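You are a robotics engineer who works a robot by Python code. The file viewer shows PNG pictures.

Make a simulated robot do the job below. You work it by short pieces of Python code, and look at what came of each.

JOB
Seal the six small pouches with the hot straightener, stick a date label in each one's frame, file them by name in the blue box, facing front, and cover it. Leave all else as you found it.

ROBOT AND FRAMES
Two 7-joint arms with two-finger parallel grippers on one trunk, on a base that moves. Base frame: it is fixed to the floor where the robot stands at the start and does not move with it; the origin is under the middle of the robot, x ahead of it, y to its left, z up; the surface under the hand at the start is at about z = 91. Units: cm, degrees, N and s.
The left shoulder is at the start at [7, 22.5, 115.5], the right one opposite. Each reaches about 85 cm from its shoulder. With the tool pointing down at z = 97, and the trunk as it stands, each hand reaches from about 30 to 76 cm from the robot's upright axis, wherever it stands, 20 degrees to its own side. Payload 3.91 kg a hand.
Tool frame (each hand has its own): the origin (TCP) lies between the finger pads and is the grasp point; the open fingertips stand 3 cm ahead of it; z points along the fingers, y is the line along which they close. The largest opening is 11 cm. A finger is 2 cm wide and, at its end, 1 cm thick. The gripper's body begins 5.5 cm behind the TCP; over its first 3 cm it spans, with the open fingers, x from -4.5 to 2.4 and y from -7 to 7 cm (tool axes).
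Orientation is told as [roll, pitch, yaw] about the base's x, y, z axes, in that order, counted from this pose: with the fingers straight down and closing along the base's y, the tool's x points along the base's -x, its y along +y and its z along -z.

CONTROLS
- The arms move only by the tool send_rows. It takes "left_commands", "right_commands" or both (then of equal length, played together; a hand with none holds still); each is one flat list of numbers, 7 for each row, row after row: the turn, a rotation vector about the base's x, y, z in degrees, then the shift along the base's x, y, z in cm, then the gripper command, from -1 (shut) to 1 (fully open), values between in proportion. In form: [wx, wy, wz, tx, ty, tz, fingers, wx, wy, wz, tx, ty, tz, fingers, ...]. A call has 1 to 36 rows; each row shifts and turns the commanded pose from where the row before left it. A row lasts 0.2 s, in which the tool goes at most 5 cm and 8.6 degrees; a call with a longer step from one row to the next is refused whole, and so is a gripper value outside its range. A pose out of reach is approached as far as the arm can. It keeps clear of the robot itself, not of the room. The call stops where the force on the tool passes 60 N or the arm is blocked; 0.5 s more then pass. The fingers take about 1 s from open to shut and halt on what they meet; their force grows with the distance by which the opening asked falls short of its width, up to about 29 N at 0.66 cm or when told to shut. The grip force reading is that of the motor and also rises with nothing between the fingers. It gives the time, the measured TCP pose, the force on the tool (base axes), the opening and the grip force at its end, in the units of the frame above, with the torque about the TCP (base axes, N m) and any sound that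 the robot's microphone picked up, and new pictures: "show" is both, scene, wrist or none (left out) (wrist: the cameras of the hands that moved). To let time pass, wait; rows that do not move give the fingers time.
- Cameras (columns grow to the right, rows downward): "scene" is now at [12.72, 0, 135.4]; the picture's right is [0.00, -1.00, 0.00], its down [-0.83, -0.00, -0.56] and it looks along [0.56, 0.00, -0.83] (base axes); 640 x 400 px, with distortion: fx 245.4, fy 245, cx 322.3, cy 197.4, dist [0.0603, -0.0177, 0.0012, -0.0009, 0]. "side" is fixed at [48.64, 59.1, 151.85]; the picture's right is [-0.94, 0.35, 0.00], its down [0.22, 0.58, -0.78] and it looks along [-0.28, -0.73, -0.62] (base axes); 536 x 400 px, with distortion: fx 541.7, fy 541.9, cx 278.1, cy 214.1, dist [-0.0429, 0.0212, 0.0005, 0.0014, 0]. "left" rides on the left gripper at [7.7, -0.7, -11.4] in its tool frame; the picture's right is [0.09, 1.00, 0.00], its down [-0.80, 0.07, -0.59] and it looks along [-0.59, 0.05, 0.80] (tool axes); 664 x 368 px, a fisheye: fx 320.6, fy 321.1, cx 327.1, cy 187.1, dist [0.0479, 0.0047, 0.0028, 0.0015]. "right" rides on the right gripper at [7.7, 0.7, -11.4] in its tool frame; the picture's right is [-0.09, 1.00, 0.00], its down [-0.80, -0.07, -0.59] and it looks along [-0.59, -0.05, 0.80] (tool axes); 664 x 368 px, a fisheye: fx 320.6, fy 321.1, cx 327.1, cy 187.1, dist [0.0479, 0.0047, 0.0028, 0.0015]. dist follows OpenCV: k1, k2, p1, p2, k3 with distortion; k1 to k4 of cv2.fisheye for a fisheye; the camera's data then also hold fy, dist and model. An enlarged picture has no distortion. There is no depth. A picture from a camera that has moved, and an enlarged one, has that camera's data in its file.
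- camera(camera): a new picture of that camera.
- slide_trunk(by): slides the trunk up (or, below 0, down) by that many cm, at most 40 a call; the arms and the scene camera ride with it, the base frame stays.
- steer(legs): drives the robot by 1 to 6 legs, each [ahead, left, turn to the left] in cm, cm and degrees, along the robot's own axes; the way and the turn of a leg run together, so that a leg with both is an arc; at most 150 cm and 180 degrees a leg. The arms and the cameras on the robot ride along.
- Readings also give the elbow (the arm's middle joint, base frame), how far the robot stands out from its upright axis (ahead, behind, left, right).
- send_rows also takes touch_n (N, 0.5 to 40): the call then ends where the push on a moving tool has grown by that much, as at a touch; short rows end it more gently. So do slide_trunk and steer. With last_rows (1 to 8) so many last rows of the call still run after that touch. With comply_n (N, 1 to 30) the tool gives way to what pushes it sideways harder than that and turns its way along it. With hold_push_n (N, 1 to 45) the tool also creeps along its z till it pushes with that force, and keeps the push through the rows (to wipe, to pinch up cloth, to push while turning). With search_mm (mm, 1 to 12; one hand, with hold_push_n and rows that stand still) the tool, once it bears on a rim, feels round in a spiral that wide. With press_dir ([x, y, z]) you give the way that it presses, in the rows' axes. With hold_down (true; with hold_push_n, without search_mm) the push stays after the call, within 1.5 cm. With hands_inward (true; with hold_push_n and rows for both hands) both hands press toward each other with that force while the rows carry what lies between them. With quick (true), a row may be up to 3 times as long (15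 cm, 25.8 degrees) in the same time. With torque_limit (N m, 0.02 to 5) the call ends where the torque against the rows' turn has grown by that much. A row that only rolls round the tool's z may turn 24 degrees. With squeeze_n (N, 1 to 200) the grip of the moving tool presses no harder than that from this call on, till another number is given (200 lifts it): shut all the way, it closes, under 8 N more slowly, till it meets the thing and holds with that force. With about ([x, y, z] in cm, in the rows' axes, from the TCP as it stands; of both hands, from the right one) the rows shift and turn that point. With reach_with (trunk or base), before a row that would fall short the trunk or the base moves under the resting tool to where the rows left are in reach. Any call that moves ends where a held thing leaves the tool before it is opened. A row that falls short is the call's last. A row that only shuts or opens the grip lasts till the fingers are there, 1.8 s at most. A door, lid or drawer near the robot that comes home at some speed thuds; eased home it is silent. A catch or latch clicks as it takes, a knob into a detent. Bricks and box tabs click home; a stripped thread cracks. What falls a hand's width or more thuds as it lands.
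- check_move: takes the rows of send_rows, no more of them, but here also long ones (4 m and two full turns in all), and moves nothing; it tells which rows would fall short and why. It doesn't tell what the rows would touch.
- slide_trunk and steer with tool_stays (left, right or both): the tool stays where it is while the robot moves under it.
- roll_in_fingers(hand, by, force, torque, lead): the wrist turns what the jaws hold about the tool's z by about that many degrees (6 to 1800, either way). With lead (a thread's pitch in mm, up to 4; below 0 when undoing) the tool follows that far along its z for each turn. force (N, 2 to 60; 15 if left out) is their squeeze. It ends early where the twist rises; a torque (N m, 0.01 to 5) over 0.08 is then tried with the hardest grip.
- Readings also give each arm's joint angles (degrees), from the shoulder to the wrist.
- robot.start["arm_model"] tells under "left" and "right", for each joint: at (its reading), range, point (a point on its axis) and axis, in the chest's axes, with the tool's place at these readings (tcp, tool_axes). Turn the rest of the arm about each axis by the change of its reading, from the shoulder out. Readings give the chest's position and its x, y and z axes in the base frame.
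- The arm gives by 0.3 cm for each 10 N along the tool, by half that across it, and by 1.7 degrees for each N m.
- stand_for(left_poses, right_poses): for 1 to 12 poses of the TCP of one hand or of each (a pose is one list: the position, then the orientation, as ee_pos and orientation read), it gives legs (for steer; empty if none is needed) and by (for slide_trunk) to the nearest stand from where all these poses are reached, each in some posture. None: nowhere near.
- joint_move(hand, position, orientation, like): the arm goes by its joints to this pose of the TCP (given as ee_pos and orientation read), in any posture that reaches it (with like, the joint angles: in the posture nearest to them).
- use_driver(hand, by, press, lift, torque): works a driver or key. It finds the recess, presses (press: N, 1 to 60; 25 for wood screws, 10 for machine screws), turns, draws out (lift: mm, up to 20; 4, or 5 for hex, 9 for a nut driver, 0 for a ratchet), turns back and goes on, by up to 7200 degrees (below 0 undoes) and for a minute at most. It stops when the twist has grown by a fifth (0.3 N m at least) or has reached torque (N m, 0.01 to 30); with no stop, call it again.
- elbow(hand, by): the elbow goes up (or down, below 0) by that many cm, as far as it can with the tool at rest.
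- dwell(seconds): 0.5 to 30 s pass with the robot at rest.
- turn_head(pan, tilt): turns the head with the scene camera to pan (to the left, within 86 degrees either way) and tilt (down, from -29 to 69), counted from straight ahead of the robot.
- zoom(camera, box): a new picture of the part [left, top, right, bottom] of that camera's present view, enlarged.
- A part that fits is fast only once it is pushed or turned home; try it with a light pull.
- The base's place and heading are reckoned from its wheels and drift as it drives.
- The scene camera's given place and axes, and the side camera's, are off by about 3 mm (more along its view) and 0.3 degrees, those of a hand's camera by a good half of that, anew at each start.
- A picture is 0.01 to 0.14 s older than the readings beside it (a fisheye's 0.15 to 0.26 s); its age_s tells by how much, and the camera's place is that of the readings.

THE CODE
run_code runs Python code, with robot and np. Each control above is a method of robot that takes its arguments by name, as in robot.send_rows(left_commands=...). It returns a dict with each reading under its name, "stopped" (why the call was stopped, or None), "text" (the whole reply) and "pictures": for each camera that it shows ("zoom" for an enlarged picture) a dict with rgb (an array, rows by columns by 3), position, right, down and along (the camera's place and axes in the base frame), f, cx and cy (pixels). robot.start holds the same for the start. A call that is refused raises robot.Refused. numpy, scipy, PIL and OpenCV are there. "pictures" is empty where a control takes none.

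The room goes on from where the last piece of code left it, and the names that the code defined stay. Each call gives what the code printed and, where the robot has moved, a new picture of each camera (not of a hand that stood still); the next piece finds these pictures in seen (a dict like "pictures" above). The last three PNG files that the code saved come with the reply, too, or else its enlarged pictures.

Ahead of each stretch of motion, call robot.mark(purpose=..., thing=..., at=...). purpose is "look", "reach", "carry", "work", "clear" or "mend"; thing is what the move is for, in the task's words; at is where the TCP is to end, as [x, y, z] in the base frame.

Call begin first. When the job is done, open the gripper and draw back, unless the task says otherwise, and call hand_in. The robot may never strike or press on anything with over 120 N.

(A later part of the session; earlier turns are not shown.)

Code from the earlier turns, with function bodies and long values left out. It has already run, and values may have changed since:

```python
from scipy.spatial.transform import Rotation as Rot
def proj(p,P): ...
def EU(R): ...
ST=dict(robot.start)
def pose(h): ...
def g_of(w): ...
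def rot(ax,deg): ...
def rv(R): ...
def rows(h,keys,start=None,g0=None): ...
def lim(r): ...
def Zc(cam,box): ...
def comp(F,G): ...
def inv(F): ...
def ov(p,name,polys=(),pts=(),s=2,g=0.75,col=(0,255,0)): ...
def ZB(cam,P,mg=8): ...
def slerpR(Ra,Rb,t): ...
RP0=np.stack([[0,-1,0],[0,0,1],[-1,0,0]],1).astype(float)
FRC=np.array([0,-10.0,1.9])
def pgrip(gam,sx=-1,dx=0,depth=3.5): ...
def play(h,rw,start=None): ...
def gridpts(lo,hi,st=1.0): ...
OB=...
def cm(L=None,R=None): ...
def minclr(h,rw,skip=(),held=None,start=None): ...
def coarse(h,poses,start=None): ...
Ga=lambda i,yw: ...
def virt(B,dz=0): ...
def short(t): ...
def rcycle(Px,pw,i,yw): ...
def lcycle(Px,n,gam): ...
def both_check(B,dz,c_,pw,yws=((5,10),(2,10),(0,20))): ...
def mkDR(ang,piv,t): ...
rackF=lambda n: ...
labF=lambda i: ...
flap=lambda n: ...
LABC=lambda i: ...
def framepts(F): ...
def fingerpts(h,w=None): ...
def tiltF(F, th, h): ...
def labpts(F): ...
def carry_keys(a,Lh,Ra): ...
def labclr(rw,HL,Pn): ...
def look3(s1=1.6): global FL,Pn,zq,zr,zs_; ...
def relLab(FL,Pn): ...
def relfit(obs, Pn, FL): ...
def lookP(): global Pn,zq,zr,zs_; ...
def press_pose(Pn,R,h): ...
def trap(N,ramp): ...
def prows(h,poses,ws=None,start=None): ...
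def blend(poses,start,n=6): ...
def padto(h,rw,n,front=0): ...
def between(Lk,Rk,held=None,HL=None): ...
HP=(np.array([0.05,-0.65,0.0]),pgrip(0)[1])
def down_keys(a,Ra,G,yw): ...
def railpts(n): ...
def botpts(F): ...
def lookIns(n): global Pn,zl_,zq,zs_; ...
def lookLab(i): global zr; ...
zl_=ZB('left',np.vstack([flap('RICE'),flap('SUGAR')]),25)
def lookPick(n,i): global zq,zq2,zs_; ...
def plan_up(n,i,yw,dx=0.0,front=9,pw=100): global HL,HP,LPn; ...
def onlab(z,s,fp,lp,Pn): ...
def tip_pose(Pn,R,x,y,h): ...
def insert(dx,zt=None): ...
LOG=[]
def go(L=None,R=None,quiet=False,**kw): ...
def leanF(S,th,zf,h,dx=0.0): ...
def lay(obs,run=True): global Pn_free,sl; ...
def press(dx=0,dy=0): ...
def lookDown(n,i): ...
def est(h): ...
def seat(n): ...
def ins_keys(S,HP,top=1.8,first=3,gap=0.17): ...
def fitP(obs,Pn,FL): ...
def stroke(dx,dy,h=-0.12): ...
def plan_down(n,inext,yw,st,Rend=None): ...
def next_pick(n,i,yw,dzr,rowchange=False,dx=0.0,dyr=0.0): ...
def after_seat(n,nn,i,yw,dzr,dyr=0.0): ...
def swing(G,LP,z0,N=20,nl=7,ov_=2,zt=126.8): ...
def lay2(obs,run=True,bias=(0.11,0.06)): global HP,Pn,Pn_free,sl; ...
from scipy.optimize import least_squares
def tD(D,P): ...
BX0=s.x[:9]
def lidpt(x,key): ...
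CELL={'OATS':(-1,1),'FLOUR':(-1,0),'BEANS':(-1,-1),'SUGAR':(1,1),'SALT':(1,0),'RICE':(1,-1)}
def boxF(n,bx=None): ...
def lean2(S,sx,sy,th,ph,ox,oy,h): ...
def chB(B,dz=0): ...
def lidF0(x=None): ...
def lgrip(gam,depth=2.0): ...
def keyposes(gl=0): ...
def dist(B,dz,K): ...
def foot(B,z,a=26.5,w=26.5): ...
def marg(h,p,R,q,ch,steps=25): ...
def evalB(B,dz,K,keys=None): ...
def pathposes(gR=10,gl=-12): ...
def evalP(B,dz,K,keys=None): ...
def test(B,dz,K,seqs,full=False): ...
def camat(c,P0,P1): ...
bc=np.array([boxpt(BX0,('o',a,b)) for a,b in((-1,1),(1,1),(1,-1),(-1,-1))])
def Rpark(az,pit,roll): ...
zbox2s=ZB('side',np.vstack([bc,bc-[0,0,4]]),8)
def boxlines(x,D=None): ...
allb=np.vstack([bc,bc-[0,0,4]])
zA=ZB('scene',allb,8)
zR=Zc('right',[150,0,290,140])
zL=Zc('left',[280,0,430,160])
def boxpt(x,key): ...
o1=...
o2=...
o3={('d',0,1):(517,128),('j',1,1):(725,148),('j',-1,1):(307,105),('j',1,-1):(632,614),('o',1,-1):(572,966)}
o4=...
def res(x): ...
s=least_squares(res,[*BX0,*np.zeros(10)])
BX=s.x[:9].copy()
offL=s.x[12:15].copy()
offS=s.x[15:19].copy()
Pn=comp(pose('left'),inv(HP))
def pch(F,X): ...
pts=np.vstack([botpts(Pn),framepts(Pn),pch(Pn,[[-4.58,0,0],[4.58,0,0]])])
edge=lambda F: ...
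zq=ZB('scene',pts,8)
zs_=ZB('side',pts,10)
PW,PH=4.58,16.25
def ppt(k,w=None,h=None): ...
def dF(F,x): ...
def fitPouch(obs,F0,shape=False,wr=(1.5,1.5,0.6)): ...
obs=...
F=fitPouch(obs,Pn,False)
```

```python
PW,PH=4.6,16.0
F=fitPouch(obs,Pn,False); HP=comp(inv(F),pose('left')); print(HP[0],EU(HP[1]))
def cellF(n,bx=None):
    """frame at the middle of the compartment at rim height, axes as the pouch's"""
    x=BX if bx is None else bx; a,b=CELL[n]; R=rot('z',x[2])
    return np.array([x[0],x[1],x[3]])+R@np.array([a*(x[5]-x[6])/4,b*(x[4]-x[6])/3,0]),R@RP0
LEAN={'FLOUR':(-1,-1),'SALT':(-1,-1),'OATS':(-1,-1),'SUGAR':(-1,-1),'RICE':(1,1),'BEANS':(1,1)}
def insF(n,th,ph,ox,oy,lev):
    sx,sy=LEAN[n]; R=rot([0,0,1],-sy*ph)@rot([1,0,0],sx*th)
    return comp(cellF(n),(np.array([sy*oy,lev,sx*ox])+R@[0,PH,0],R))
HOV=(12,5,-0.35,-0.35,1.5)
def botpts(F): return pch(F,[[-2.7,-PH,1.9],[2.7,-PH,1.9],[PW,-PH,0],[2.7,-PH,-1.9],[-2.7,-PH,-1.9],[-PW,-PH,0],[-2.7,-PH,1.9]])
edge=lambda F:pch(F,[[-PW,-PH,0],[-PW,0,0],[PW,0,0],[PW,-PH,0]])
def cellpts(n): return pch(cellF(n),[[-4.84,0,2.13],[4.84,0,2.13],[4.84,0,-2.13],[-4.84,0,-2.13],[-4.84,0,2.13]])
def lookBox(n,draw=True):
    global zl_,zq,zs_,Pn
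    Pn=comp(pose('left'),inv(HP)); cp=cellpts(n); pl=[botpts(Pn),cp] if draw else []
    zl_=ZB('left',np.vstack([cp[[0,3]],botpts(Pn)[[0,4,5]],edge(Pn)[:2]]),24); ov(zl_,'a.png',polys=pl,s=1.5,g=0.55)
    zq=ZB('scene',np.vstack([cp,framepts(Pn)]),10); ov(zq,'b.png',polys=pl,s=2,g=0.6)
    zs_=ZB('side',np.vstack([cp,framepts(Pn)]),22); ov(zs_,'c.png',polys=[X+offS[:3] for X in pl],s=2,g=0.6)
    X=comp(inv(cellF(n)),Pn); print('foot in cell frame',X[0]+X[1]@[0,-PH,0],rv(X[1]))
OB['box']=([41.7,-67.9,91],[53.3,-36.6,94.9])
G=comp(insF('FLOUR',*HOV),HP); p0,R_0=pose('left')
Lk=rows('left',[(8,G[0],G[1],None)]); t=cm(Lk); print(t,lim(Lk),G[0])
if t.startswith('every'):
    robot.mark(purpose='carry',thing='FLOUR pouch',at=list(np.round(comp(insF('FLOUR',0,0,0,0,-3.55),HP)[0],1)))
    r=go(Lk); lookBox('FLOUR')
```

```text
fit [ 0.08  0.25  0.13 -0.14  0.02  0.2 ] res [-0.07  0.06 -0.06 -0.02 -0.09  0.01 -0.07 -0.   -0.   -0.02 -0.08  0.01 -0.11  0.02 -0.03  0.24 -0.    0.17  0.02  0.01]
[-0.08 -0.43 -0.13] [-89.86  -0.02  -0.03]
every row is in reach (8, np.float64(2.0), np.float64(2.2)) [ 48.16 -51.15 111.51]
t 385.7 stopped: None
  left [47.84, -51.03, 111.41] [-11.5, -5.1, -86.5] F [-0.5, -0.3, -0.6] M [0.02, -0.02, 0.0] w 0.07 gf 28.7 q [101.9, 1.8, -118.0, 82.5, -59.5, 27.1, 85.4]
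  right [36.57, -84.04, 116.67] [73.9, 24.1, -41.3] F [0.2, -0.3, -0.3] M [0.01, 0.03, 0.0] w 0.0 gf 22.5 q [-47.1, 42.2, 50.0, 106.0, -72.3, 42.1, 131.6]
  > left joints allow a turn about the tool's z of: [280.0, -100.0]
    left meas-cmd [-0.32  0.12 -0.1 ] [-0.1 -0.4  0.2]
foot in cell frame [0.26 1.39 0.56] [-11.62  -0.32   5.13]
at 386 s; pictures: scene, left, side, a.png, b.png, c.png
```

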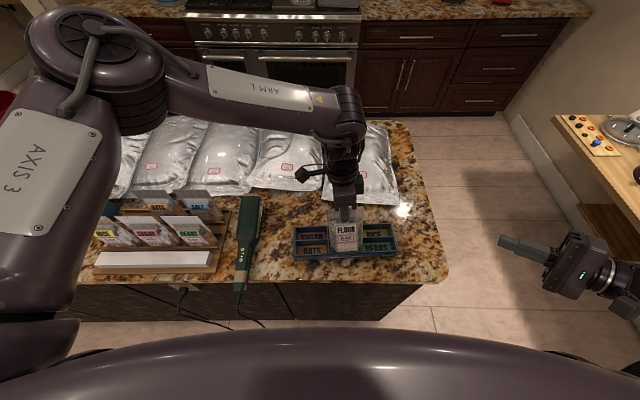

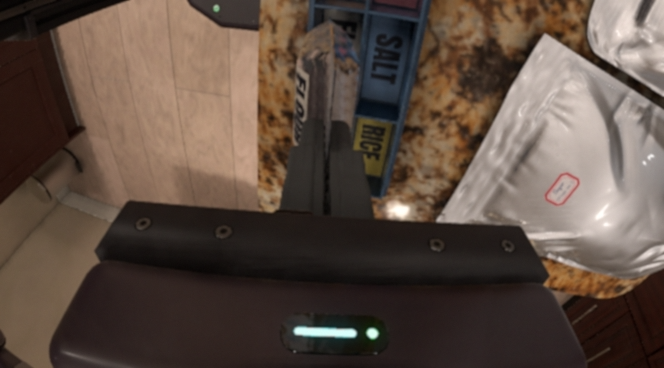

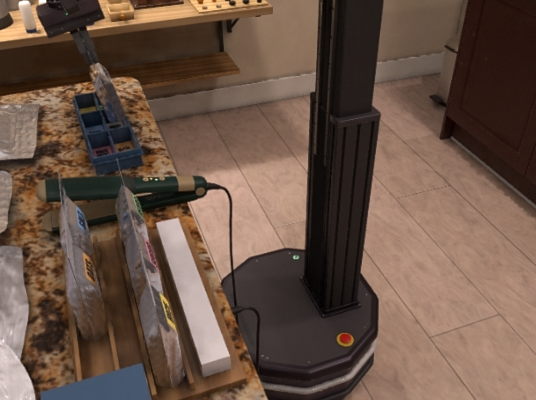

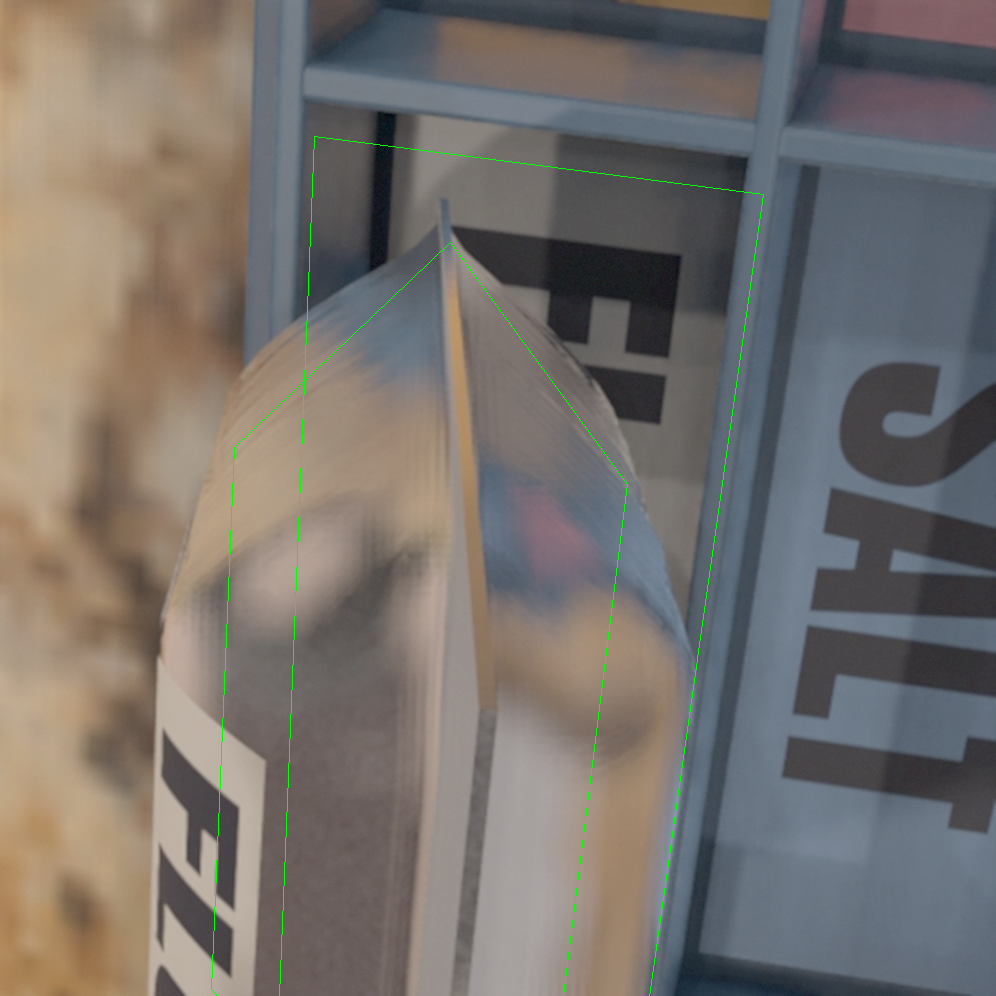

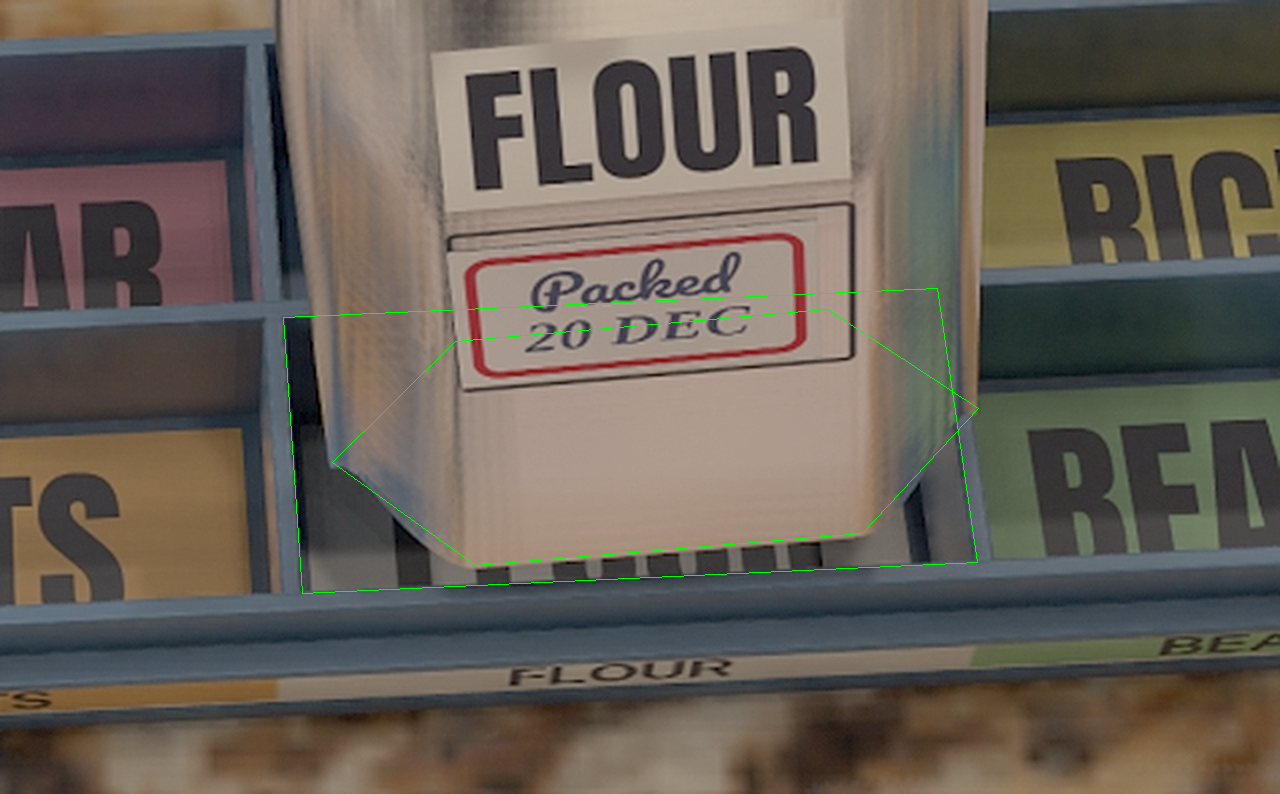

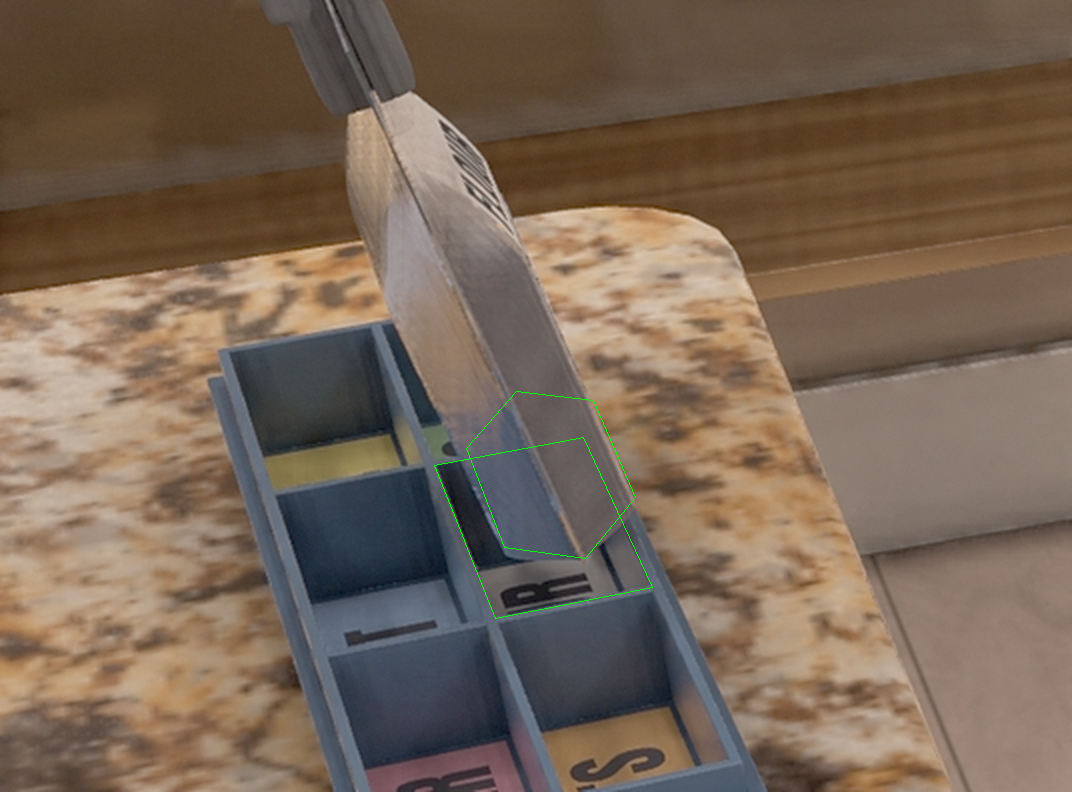

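```python
INS=[(2,(12,5,-0.25,-0.28,0.25)),(2,(11.5,5,0.1,0.08,0.1)),(2,(6,2.5,0.04,0.05,-0.8)),(3,(0,0,0,0,-2.5)),(2,(0,0,0,0,-3.8))]
def insert(n,corr=(0,0,0),keys=None):
    ks=[]
    for k,a in (keys or INS):
        G=comp(insF(n,*a),HP); ks.append((k,G[0]+np.array(corr),G[1],None))
    Lk=rows('left',ks,start=est('left')); t=cm(Lk)
    if not t.startswith('every'): print(t); return None
    r=go(Lk,None,touch_n=5)
    Pn=comp(pose('left'),inv(HP)); X=comp(inv(cellF(n)),Pn); print('foot in cell frame',X[0]+X[1]@[0,-PH,0],rv(X[1])); return r
robot.mark(purpose='carry',thing='FLOUR pouch',at=list(np.round(comp(insF('FLOUR',0,0,0,0,-3.55),HP)[0],1)))
r=insert('FLOUR'); lookBox('FLOUR')
```

```text
t 389.6 stopped: stopped in row 11 (left hand): the force on the tool changed by as much as was asked; the commanded pose now lies on the row's line, as far along as the tool got
  left [45.41, -52.22, 107.08] [-0.1, 0.1, -87.0] F [-0.3, -0.5, -0.1] M [-0.05, -0.01, -0.05] w 0.07 gf 29.0 q [99.9, -4.3, -120.5, 88.1, -59.0, 10.7, 95.3]
  right [36.58, -84.06, 116.67] [73.9, 24.1, -41.3] F [0.1, -0.1, 0.1] M [0.01, 0.03, 0.03] w 0.0 gf 22.9 q [-47.0, 42.2, 49.9, 106.0, -72.3, 42.0, 131.6]
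  > left joints allow a turn about the tool's z of: [130.0, -90.0]
  > stopped in row 11 (left hand): the force on the tool changed by as much as was asked; the commanded pose now lies on the row's line, as far along as the tool got
foot in cell frame [-0.09 -3.36 -0.01] [-0.24 -0.3  -0.07]
foot in cell frame [-0.09 -3.36 -0.01] [-0.24 -0.3  -0.07]
at 390 s; pictures: scene, left, side, a.png, b.png, c.png
```

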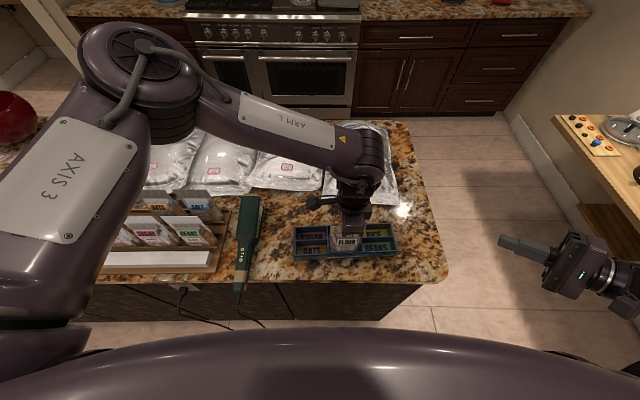

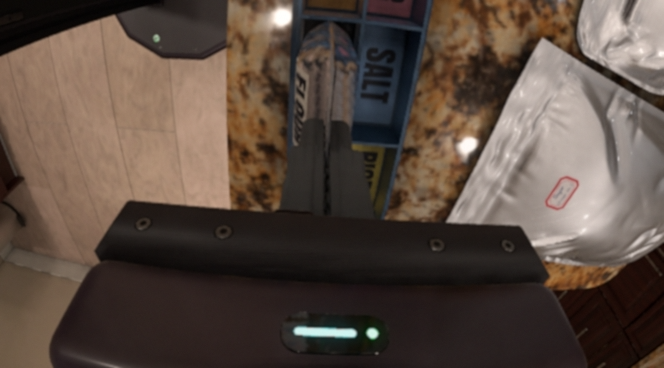

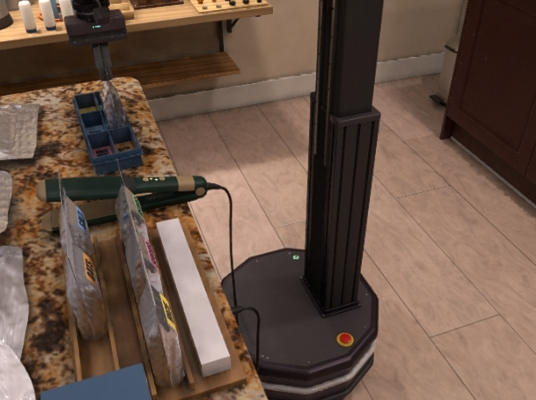

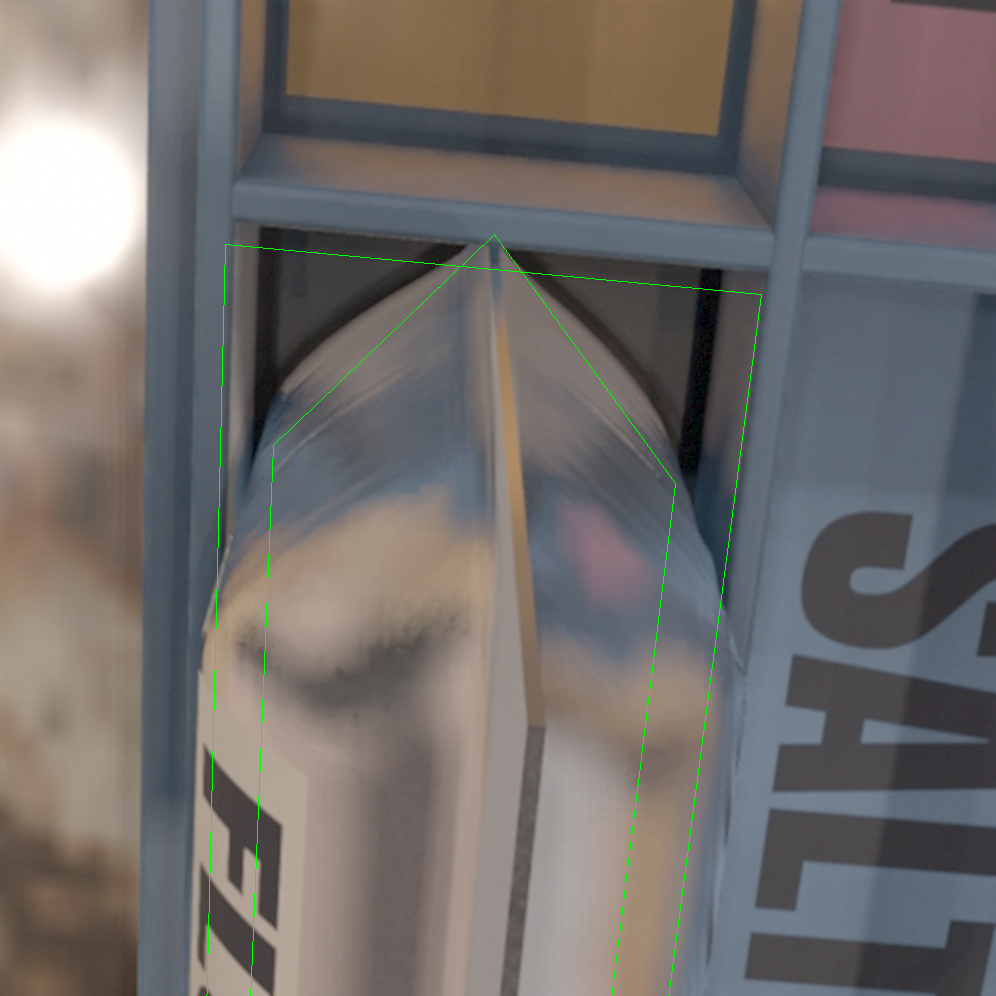

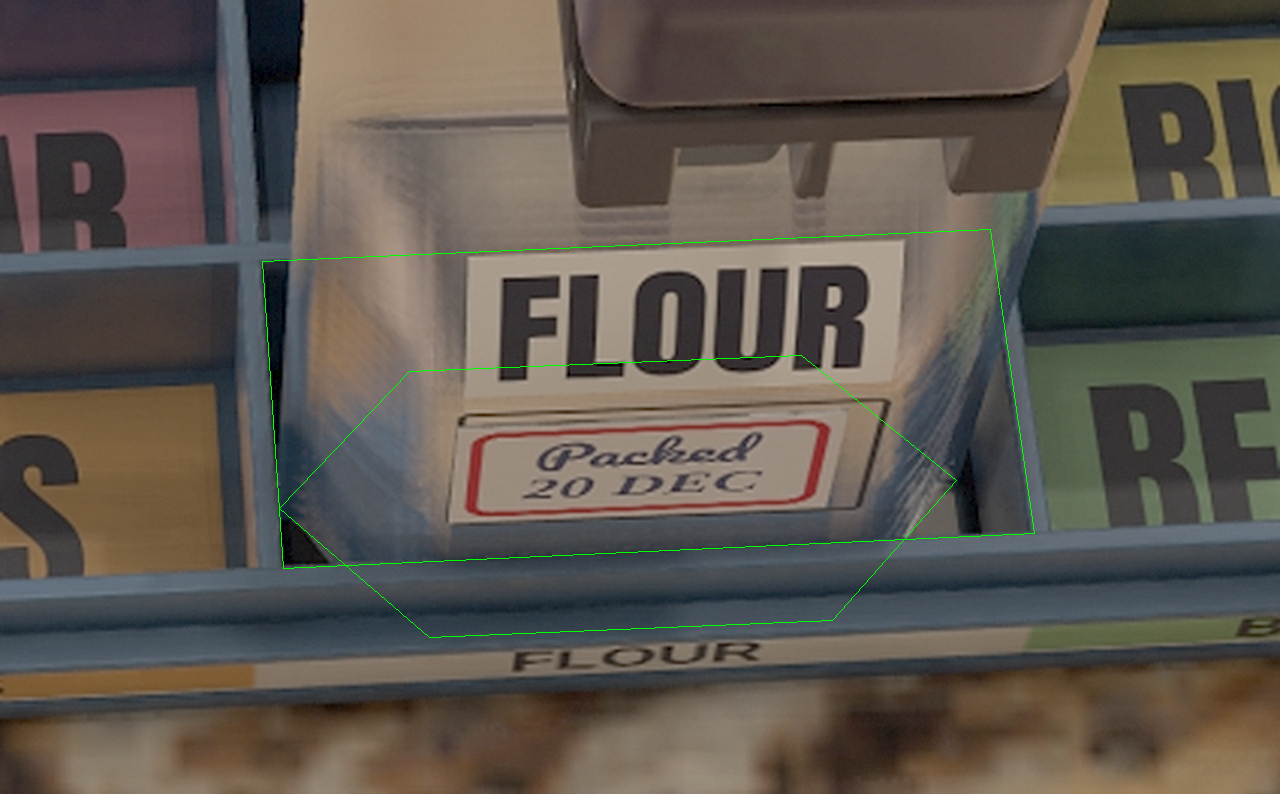

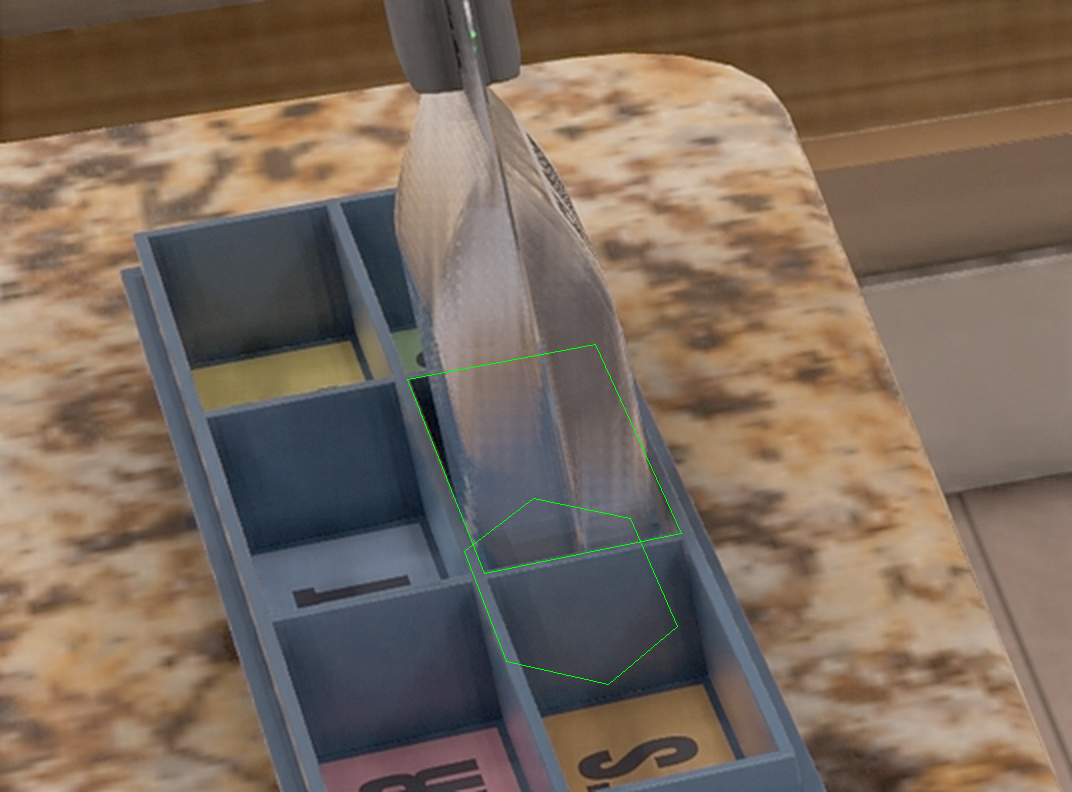

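```python
DR=mkDR(0.1,(47.3,-52.1),(0.22,-0.1))
left_=['SALT','OATS','SUGAR','RICE','BEANS']
tops=lambda n:pch(rackF(n),[[-PW,-4,0],[-PW,0,0],[PW,0,0],[PW,-4,0]])
zk=ZB('scene',np.vstack([tops(n) for n in left_]+[framepts(rackF('BEANS'))]),6); ov(zk,'a.png',polys=[tops(n) for n in left_],s=2,g=0.6)
zks=ZB('side',np.vstack([tops(n) for n in left_]),12); ov(zks,'b.png',polys=[tops(n)+offS[:3] for n in left_],s=2.4,g=0.7)
```

```text
at 390 s; pictures: a.png, b.png
```

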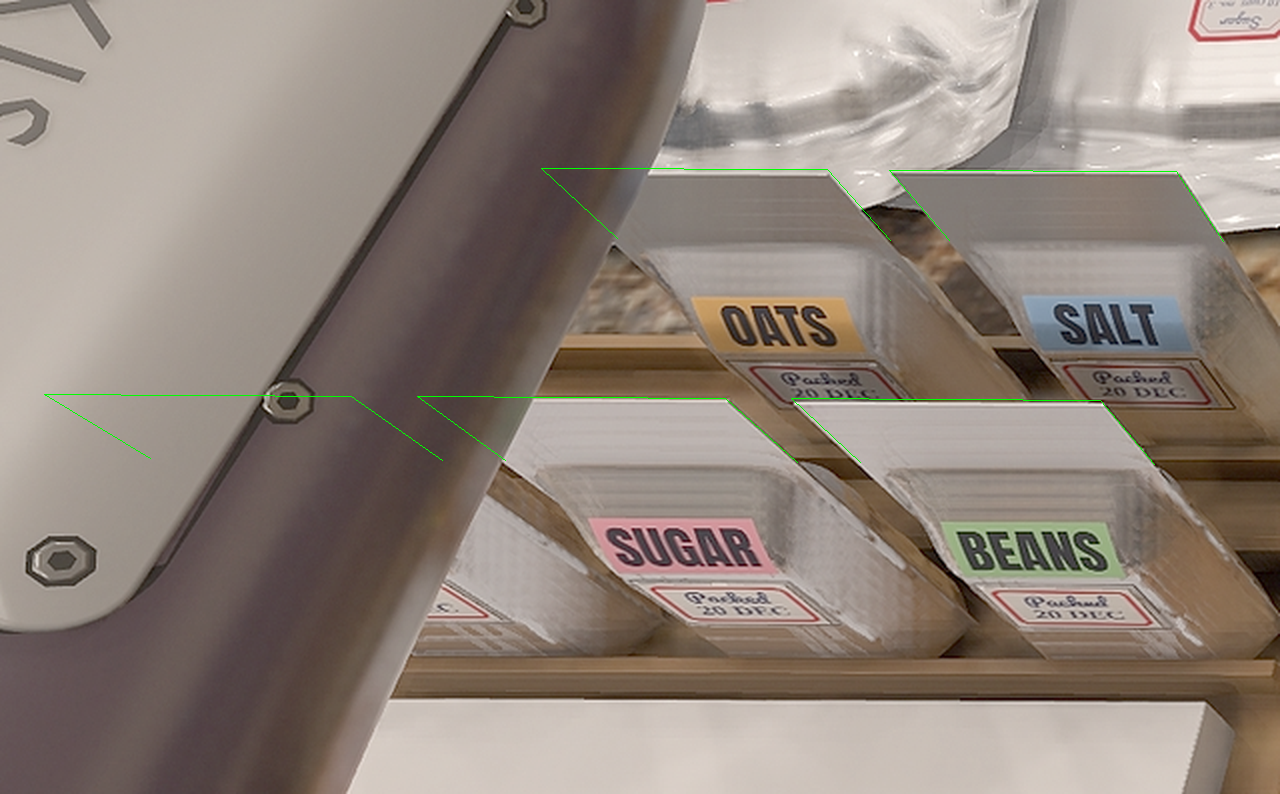

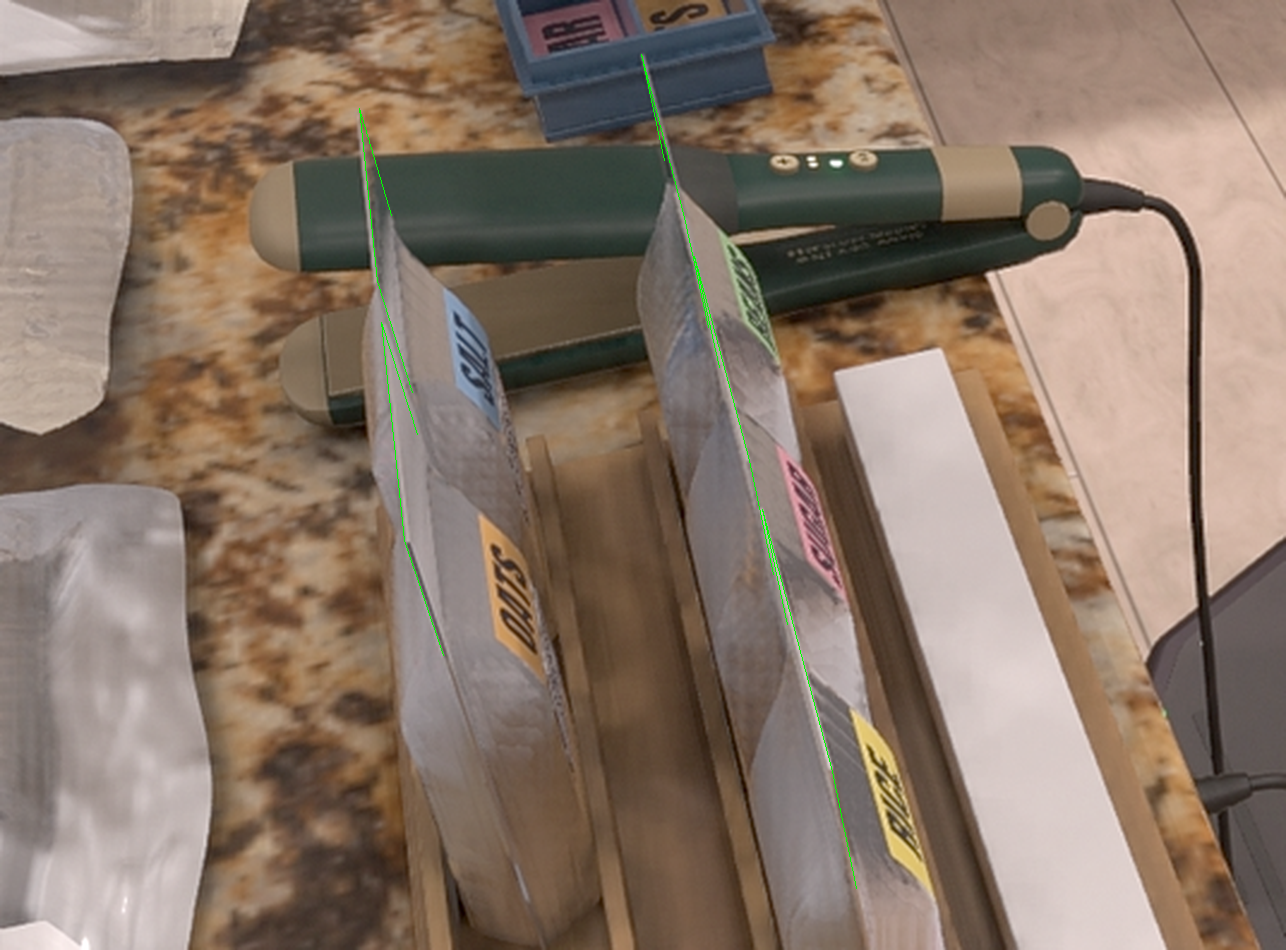

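```python
OB0=dict(OB)
def setOB():
    """obstacles in the present frame"""
    for k,(lo,hi) in OB0.items():
        if k in CELL or k[:-1] in CELL or k=='box': OB.pop(k,None); continue
        c=(np.array(lo)+np.array(hi))/2; d=tD(DR,c)-c; OB[k]=(list(np.array(lo)+d),list(np.array(hi)+d))
    for n in CELL:
        if WHERE[n]=='hand': continue
        F=rackF(n) if WHERE[n]=='rack' else insF(n,0,0,0,0,-3.36); x,y,z=F[0]; m=0 if WHERE[n]=='rack' else 0.15
        OB[n]=([x-1.9-m,y-4.6,z-16],[x+1.9+m,y+4.6,z-4.1]); OB[n+'f']=([x-.1-m,y-4.6,z-4.2],[x+.1+m,y+4.6,z])
    OB['box']=([BX[0]-5.6,BX[1]-15.6,91],[BX[0]+5.6,BX[1]+15.6,94.87])
WHERE={n:'rack' for n in CELL}; WHERE['FLOUR']='box'; setOB()
def pouchpts(F):
    X=gridpts([-4.6,-16,-1.9],[4.6,-4.1,1.9],1.15); X[:,2]*=np.clip((4.6-np.abs(X[:,0]))/1.6,0.05,1)
    return pch(F,np.vstack([X,gridpts([-4.6,-4.1,-.05],[4.6,0,.05],1.3)]))
GAM={'FLOUR':0,'SALT':0,'RICE':10,'SUGAR':0,'BEANS':10,'OATS':0}
def reach_rows(n,start=None,zt=114.2):
    p0,R_0=est('left') if start is None else start; G=comp(rackF(n),pgrip(GAM[n]))
    d=np.linalg.norm((G[0]-p0)[:2]); m=int(np.ceil(d/4.1)); u=np.r_[(G[0]-p0)[:2],0]/d
    a=np.r_[p0[:2],p0[2]+4.7]; b=np.r_[G[0][:2],G[0][2]+4.6]
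    ks=[(3,a+0.25*u,R_0,1.8),(2,np.r_[(a+4*u)[:2],zt],slerpR(R_0,G[1],0.05),2.4),(max(2,m-2),np.r_[(b-4*u)[:2],zt+0.5],slerpR(R_0,G[1],0.95),2.8),(2,b-0.2*u,G[1],2.8),(4,G[0],G[1],2.6)]
    return np.vstack([[[0,0,0,0,0,0,g_of(1.6)]],rows('left',ks,start=(p0,R_0),g0=g_of(1.6))]),G
def footP(foot,R,H): return comp((np.array(foot,float)+R@[0,PH,0],R),H)
def footof(F): return pch(F,[0,-PH,0])
def carry_rows(n,H,start,via,hov):
    F0=comp(start,inv(H)); f0=footof(F0); Fh=insF(n,*hov); fh=footof(Fh)
    ks=[(k,*footP(f,slerpR(F0[1],Fh[1],t),H),None) for k,f,t in via(f0,fh)]
    return rows('left',ks,start=start)
viaS=lambda f0,fh:[(3,f0+[0,0,3.6],0),(3,f0+[-0.5,-2.5,11.5],0.03),(4,[54,-22.5,105.6],0.25),(5,[52.2,-41,102.6],0.7),(4,fh+[1.1,1.2,2.4],0.98),(3,fh,1)]
Lk,G=reach_rows('SALT'); print(lim(Lk),minclr('left',Lk,skip=['SALTf','FLOURf'])[:3],minclr('left',Lk[4:-3],start=play('left',Lk)[3])[:3])
H=pgrip(0); Ck=carry_rows('SALT',H,G,viaS,(12,5,-0.2,-0.3,1.5)); print(lim(Ck)); WHERE['SALT']='hand'; setOB()
for x in sorted(minclr('left',Ck,held=H,start=G,skip=['rails','rack']),key=lambda x:x[3]): print(x,end=' ')
WHERE['SALT']='rack'; setOB()
print(cm(Lk)); print(cm(np.vstack([coarse('left',play('left',Lk)[3::4]+[G]),Ck])))
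```

```text
(21, np.float64(0.4), np.float64(4.9)) [(0.6, 'fing', 'SALT', 21), (0.7, 'fing', 'FLOUR', 1), (1.3, 'fing', 'SALT', 20)] [(1.2, 'fing', 'SALTf', 14), (1.7, 'fing', 'SALTf', 13), (2.7, 'fing', 'SALTf', 12)]
(22, np.float64(1.3), np.float64(3.9))
(2.0, 'held', 'OATS', 1) (2.0, 'held', 'OATS', 2) (2.0, 'held', 'OATS', 3) (2.3, 'held', 'OATS', 4) (3.3, 'held', 'OATS', 5) (4.1, 'held', 'BEANS', 6) (3.9, 'held', 'BEANS', 7) (3.7, 'held', 'BEANS', 8) (4.2, 'held', 'str3', 9) (4.3, 'held', 'str3', 10) (4.0, 'held', 'str3', 11) (3.5, 'held', 'str3', 12) (4.8, 'held', 'str3', 13) (7.7, 'held', 'FLOUR', 14) (5.0, 'held', 'FLOUR', 15) (3.0, 'held', 'FLOUR', 16) (2.3, 'held', 'FLOUR', 17) (1.7, 'held', 'FLOUR', 18) (1.4, 'held', 'FLOUR', 19) (1.0, 'held', 'FLOUR', 20) (0.6, 'held', 'FLOUR', 21) (0.3, 'held', 'FLOUR', 22) every row is in reach
every row is in reach
at 390 s; pictures: scene, side
```

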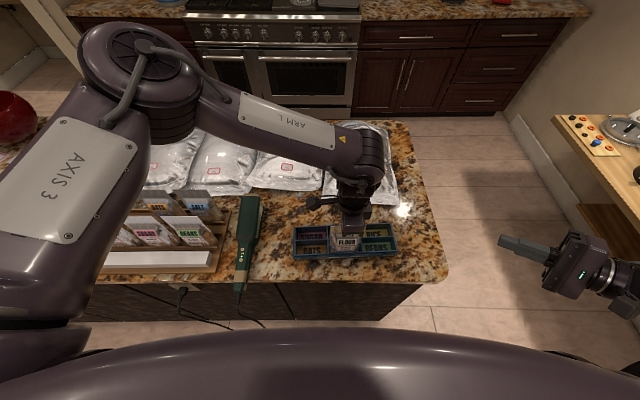

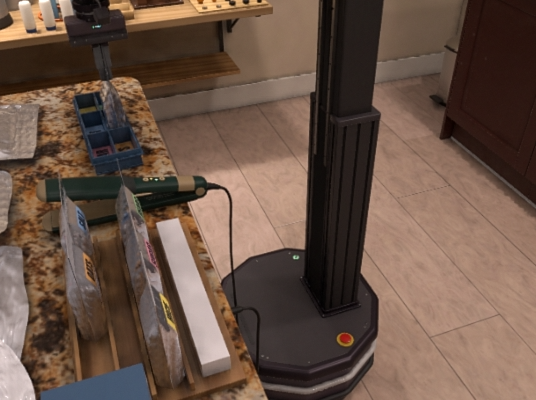

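```python
def lookRack(n):
    global zl_,zk
    zl_=ZB('left',np.vstack([tops(n),*fingerpts('left')]),25); ov(zl_,'a.png',polys=[tops(n)]+fingerpts('left'),s=1.3,g=0.6)
    zk=ZB('scene',np.vstack([tops(n),framepts(rackF(n))]),8); ov(zk,'b.png',polys=[tops(n)],s=1.6,g=0.6)
robot.mark(purpose='reach',thing='SALT pouch',at=list(np.round(G[0],1)))
r=go(Lk); lookRack('SALT'); print(pose('left')[0]-G[0])
zA=ZB('scene',np.vstack([allb,allb+[0,0,13]]),6); ov(zA,'c.png',polys=boxlines(BX),s=2,g=0.6)
```

```text
t 394.8 stopped: None
  left [55.52, -8.93, 107.72] [0.1, -0.1, -89.9] F [-0.7, 0.6, 0.4] M [0.0, -0.02, -0.01] w 2.59 gf 0.0 q [101.1, 50.9, -126.0, 81.1, -63.6, 11.0, 30.3]
  right [36.5, -83.97, 116.79] [74.0, 24.0, -41.2] F [-0.4, 0.1, -0.1] M [0.03, 0.0, -0.01] w 0.0 gf 22.8 q [-47.1, 42.4, 50.0, 105.7, -72.4, 42.3, 131.6]
  > left joints allow a turn about the tool's z of: [210.0, -150.0]
    left meas-cmd [-0.18  0.18 -0.03] [-0.1 -0.1  0. ]
[-0.18  0.18 -0.03]
at 395 s; pictures: scene, left, side, a.png, b.png, c.png
```

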